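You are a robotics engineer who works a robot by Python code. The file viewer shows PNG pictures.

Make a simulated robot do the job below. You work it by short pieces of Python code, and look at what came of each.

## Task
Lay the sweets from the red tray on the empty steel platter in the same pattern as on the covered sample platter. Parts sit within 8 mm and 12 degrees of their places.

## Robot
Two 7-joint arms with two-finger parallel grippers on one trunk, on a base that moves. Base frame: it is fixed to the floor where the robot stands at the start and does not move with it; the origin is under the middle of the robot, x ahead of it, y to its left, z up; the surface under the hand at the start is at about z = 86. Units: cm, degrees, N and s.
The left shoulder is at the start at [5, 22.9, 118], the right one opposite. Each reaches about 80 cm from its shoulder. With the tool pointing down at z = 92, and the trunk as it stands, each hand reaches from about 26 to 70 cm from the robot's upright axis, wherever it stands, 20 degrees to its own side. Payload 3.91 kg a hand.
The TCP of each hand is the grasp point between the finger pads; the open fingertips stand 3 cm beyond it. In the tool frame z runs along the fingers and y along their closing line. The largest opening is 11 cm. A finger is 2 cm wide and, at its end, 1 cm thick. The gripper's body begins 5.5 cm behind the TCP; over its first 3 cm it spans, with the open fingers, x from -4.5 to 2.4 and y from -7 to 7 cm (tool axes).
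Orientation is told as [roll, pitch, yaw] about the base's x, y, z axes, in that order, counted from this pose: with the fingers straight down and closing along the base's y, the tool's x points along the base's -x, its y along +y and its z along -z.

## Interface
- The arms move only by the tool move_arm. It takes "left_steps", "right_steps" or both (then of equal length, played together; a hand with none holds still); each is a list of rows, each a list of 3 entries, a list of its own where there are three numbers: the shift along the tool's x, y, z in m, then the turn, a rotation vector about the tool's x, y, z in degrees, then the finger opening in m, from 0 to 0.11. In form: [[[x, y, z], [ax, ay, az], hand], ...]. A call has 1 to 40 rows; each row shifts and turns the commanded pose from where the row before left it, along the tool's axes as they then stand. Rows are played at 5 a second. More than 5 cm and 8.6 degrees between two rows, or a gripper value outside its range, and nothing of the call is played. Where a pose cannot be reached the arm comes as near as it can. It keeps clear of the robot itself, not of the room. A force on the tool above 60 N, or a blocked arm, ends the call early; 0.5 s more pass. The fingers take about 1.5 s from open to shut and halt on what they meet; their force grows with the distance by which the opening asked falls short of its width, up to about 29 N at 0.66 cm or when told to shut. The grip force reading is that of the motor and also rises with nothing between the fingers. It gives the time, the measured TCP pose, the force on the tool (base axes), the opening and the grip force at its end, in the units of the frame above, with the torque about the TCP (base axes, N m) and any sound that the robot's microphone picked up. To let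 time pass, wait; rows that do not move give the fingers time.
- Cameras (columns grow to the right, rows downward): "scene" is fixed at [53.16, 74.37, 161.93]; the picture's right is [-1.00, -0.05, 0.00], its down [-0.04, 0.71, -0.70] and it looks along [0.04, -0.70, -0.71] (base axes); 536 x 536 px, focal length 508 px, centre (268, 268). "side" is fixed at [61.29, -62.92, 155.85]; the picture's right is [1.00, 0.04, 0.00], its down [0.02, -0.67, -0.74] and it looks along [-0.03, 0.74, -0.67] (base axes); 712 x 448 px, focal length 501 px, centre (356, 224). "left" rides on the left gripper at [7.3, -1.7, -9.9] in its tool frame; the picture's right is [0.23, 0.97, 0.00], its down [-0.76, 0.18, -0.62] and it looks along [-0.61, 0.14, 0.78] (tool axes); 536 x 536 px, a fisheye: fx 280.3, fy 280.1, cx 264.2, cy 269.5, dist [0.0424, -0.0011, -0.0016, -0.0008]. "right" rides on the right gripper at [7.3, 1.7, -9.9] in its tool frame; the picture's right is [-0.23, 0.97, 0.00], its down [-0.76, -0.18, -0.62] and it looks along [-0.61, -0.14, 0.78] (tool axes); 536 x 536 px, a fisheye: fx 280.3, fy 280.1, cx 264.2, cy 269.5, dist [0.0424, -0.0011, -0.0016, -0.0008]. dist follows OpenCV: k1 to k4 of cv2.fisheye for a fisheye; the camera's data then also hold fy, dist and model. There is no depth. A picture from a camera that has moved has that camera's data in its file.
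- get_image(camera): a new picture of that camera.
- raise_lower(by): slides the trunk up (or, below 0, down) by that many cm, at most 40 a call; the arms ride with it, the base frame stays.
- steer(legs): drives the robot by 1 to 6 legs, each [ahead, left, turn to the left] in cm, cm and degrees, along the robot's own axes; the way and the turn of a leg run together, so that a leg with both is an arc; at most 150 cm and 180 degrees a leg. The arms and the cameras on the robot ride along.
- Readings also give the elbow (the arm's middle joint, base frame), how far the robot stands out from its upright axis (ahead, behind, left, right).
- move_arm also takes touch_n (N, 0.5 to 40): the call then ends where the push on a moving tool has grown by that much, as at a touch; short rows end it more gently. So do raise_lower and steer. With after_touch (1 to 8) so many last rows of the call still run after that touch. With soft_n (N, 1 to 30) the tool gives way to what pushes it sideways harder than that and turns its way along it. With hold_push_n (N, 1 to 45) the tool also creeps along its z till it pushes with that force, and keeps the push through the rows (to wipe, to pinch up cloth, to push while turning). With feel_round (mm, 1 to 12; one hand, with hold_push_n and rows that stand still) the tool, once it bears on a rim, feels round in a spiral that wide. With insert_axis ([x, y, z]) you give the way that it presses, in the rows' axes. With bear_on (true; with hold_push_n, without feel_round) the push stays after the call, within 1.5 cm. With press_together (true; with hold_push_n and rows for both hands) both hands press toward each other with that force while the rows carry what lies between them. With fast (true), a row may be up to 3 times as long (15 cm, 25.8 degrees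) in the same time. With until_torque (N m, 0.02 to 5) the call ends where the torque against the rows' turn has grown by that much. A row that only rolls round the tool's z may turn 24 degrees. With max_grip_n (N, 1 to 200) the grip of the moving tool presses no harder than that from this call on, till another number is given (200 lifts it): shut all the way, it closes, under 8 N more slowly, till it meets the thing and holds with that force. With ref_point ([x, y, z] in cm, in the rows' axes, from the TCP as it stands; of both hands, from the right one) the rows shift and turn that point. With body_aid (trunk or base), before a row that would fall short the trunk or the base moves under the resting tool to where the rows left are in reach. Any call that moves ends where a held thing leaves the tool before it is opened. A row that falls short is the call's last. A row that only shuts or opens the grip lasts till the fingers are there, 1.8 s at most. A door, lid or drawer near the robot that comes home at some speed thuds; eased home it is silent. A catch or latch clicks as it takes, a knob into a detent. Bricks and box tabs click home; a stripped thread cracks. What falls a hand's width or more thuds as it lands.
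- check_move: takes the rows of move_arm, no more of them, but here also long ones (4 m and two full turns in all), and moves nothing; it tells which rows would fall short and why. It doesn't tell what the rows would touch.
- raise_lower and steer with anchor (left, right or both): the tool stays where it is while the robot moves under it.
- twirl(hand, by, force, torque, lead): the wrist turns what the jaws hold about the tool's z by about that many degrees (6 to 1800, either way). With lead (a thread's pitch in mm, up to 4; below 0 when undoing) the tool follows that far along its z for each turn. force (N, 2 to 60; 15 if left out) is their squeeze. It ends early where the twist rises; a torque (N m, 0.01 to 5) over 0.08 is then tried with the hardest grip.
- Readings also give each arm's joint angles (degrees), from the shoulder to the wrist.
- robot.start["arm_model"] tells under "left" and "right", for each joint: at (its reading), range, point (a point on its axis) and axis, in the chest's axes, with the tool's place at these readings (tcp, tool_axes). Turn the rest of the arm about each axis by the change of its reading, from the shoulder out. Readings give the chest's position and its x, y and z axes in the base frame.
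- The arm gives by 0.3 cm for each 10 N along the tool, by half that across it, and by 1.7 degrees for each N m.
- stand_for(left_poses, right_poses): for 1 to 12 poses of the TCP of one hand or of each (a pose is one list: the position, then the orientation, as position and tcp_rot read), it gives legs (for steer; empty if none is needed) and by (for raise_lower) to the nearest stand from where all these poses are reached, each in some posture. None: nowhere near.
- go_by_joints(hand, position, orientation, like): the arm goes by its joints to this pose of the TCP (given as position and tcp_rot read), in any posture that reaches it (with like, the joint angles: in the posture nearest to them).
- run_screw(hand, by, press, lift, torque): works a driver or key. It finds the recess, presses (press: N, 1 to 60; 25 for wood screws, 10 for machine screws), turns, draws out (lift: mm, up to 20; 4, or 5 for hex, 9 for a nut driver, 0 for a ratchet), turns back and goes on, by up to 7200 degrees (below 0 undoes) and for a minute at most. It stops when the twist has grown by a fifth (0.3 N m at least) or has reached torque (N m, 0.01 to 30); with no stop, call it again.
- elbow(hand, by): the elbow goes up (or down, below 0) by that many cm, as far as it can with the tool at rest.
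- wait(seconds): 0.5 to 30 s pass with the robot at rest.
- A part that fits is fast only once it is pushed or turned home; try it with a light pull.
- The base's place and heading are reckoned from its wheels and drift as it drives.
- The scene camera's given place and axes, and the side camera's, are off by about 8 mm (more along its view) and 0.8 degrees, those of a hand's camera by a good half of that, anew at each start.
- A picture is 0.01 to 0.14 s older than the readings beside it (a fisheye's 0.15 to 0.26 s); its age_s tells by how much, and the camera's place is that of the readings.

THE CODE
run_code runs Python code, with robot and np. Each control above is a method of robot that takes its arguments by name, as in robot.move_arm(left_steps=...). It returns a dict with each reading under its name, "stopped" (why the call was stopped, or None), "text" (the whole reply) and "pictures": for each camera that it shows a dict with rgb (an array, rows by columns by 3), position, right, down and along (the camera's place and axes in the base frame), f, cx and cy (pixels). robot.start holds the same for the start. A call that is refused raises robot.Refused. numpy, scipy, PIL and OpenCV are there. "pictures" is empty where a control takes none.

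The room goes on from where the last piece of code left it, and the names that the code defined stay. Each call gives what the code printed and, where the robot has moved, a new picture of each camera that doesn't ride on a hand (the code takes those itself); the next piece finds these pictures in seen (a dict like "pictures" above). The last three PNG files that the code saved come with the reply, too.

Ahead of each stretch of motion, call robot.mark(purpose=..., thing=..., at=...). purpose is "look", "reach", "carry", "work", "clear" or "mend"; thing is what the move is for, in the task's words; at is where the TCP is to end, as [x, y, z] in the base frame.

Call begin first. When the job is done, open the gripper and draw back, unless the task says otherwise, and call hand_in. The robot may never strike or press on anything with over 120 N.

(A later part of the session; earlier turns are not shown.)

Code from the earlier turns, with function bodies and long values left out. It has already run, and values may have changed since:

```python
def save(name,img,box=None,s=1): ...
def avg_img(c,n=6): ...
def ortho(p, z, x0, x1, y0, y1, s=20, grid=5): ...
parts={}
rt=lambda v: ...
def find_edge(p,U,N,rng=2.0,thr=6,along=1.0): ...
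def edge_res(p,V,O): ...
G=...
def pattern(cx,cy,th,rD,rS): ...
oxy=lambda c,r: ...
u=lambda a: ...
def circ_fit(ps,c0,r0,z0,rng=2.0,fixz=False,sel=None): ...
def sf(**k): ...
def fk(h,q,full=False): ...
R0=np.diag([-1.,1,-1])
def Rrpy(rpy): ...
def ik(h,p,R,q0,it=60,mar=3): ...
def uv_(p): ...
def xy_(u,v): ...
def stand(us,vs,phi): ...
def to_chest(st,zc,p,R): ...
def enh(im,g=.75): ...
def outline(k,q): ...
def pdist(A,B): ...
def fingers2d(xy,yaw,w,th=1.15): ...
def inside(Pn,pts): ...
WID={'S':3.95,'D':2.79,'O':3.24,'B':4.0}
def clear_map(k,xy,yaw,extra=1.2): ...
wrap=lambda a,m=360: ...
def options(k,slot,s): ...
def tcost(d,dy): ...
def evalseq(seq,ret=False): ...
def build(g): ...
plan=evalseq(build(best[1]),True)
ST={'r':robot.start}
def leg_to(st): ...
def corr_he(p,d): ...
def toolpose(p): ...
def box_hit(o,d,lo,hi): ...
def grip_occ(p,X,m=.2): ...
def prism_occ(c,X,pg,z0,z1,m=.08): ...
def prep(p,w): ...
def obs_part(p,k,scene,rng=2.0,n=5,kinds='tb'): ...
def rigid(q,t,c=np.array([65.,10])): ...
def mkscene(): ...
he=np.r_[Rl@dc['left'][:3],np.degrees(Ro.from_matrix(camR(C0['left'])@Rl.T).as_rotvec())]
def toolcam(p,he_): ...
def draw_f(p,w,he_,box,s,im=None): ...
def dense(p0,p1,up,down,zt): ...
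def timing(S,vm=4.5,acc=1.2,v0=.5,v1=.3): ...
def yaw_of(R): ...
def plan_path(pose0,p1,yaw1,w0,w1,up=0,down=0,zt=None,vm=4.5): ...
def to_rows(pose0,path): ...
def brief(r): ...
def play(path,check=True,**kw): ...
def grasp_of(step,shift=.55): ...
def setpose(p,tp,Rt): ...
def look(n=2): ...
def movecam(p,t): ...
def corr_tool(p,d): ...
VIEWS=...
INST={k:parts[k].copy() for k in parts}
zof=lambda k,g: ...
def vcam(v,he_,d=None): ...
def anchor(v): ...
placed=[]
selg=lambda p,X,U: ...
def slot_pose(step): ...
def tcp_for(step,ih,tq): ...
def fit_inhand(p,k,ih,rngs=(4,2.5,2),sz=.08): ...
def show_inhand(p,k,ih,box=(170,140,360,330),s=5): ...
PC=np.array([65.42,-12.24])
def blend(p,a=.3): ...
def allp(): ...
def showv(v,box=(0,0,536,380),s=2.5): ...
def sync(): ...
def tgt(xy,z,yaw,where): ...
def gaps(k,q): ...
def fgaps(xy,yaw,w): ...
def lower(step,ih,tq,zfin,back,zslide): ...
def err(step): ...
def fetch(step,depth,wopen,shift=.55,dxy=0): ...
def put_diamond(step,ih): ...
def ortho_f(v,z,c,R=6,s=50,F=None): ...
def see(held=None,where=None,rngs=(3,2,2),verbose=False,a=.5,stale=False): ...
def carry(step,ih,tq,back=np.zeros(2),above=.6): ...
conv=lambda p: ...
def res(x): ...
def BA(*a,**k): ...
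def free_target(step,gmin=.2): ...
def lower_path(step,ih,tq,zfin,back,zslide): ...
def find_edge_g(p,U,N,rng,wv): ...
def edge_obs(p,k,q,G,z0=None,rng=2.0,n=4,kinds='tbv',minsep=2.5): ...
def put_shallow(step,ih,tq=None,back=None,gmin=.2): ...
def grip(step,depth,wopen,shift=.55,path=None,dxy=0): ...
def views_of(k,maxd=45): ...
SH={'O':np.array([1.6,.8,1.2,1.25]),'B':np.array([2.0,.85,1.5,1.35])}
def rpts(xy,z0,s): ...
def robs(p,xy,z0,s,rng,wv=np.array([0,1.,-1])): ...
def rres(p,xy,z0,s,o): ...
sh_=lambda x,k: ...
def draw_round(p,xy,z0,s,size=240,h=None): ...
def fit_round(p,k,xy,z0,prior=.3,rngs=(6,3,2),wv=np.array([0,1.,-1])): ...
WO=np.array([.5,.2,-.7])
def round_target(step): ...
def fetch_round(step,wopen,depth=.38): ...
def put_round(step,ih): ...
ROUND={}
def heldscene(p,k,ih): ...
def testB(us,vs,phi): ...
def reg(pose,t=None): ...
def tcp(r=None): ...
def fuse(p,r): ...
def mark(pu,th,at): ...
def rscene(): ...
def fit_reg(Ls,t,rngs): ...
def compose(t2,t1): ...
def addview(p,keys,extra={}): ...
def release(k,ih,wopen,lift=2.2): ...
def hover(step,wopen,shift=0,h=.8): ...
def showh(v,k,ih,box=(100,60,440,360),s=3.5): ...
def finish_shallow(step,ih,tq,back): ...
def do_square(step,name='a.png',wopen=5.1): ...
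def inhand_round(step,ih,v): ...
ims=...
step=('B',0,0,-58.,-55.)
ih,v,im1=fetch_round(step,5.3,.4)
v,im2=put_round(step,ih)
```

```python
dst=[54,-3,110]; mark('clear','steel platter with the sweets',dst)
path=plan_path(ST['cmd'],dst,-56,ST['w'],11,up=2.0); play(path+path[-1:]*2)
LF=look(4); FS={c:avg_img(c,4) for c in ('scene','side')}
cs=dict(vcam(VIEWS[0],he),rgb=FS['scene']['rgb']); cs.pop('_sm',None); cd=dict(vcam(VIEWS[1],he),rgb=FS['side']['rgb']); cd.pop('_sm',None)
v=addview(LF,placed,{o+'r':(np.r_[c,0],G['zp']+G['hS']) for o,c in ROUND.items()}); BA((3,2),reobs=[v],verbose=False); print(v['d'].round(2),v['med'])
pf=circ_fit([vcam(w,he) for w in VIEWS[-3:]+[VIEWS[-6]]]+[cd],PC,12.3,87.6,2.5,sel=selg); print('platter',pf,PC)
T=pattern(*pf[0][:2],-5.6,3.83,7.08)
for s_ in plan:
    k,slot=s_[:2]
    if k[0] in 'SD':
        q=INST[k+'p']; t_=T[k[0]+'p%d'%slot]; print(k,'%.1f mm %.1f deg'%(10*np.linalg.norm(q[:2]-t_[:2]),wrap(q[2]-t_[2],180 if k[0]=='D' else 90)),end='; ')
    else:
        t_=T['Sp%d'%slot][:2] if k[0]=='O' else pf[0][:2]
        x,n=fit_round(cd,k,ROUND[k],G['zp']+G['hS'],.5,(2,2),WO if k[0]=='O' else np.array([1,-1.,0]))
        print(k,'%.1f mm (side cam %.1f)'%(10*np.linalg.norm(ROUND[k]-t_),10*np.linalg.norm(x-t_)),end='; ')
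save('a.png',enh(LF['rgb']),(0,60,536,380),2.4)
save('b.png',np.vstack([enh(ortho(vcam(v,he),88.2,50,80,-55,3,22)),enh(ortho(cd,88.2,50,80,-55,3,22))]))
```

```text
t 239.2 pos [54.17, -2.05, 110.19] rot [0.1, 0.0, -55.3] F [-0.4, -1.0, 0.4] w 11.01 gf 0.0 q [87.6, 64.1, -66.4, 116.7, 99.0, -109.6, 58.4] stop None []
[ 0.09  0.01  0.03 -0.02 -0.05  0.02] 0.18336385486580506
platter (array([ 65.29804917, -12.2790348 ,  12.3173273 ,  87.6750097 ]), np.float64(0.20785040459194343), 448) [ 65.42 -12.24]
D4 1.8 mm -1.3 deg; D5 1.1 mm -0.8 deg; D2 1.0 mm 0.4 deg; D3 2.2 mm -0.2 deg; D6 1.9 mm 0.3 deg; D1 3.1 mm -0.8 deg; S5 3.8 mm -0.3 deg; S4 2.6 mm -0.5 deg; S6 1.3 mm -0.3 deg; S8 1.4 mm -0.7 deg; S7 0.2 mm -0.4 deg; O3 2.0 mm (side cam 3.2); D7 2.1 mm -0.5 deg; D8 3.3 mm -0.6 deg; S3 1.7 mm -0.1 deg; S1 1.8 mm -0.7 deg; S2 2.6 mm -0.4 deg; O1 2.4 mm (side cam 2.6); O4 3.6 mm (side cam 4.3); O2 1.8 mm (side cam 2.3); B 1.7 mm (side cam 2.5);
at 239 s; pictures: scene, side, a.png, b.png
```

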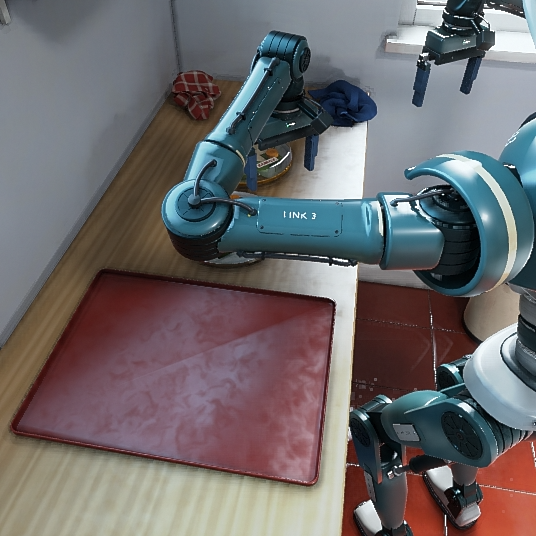

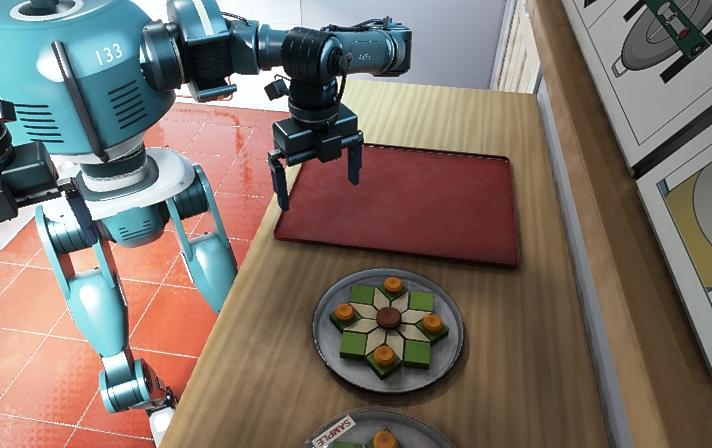

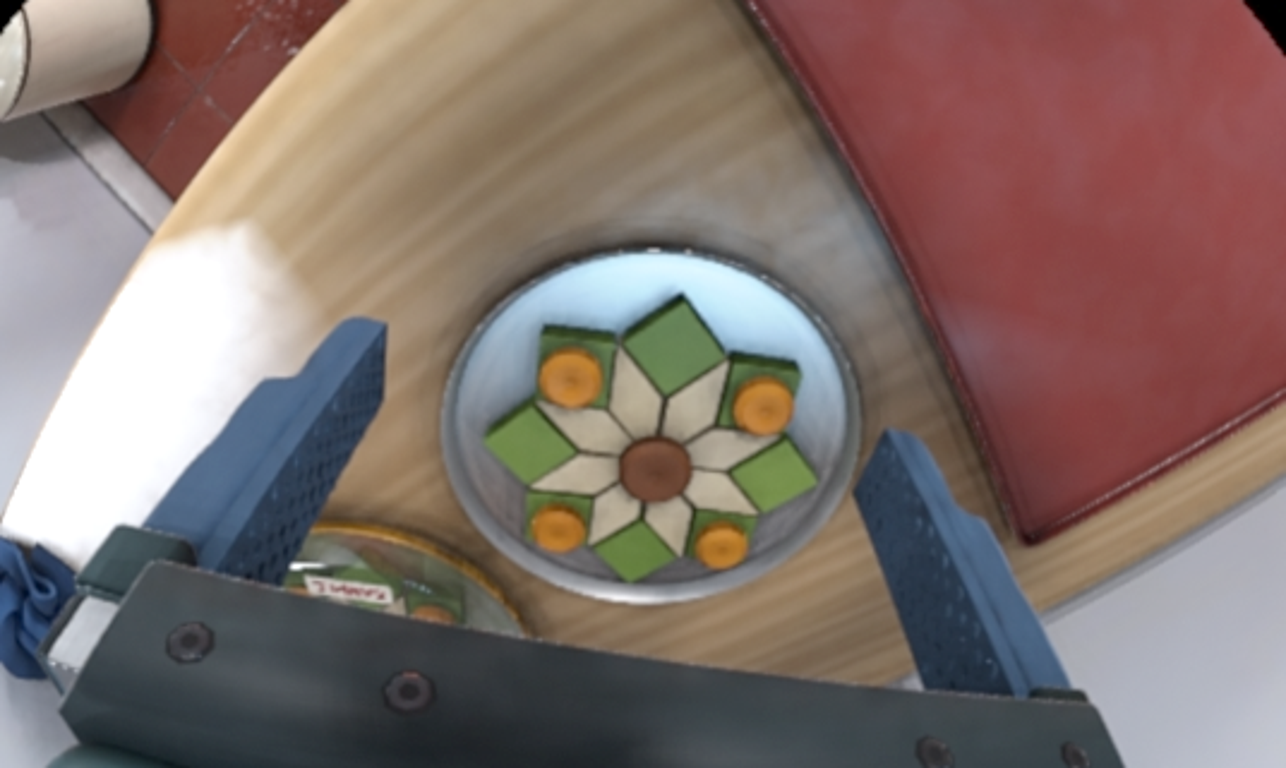

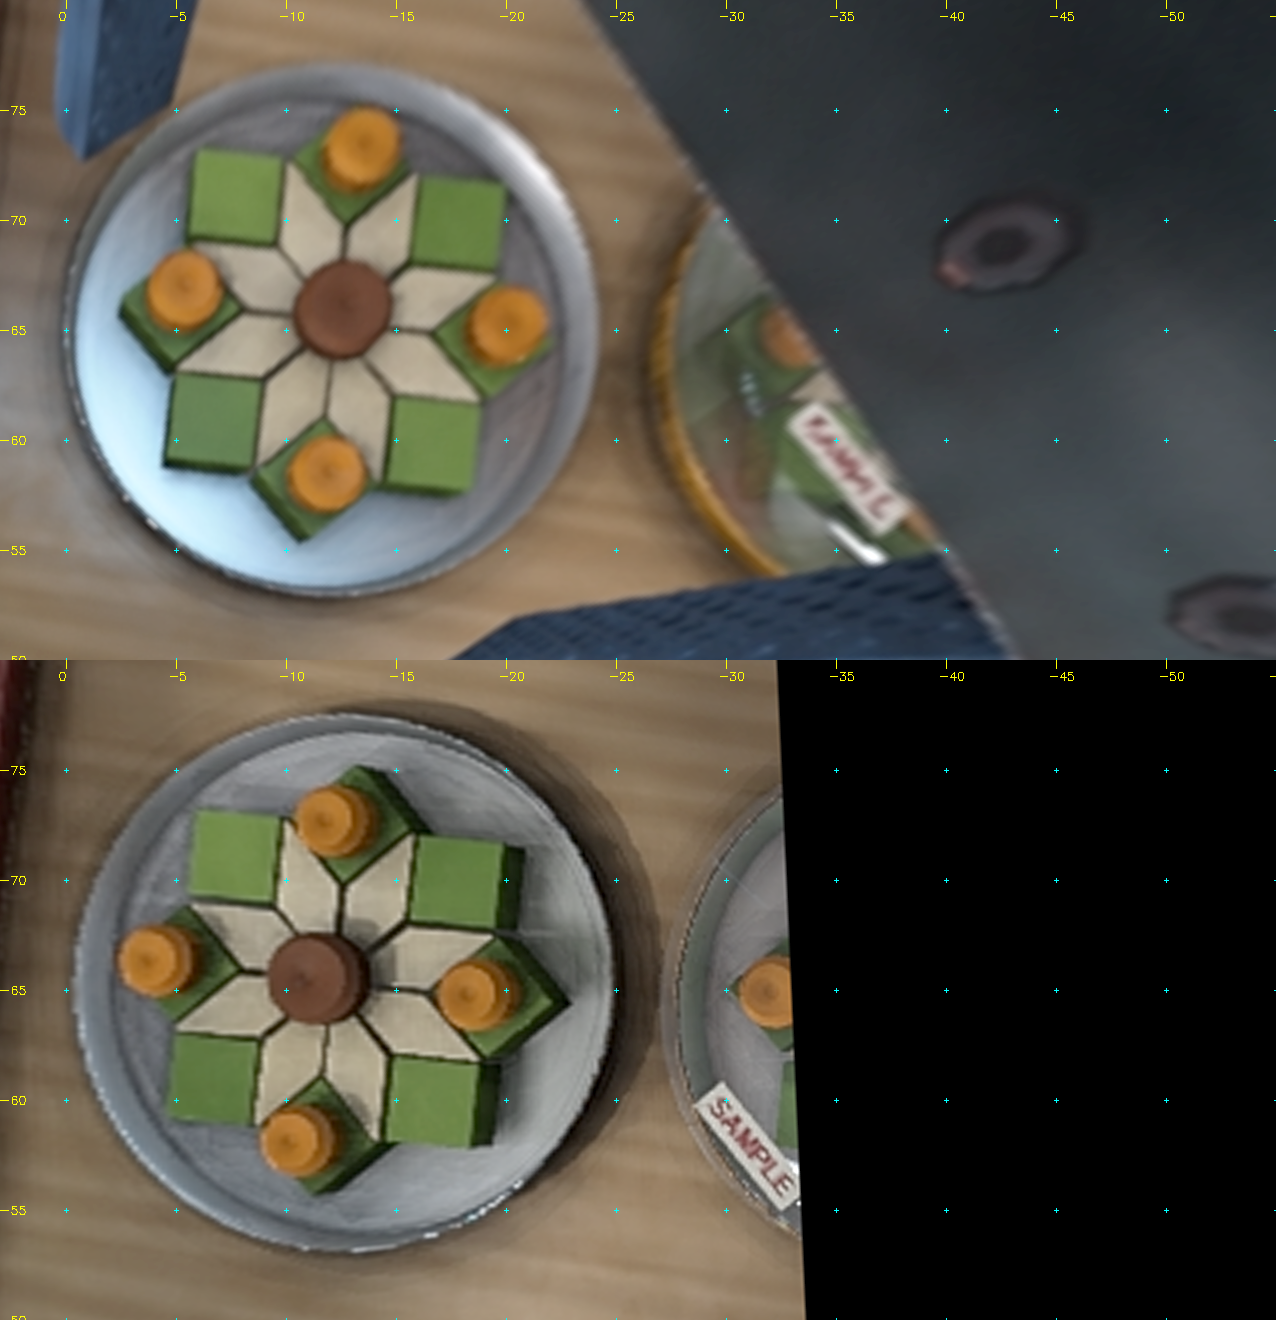

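Request:
hand_in()

```text
Handed in.
```

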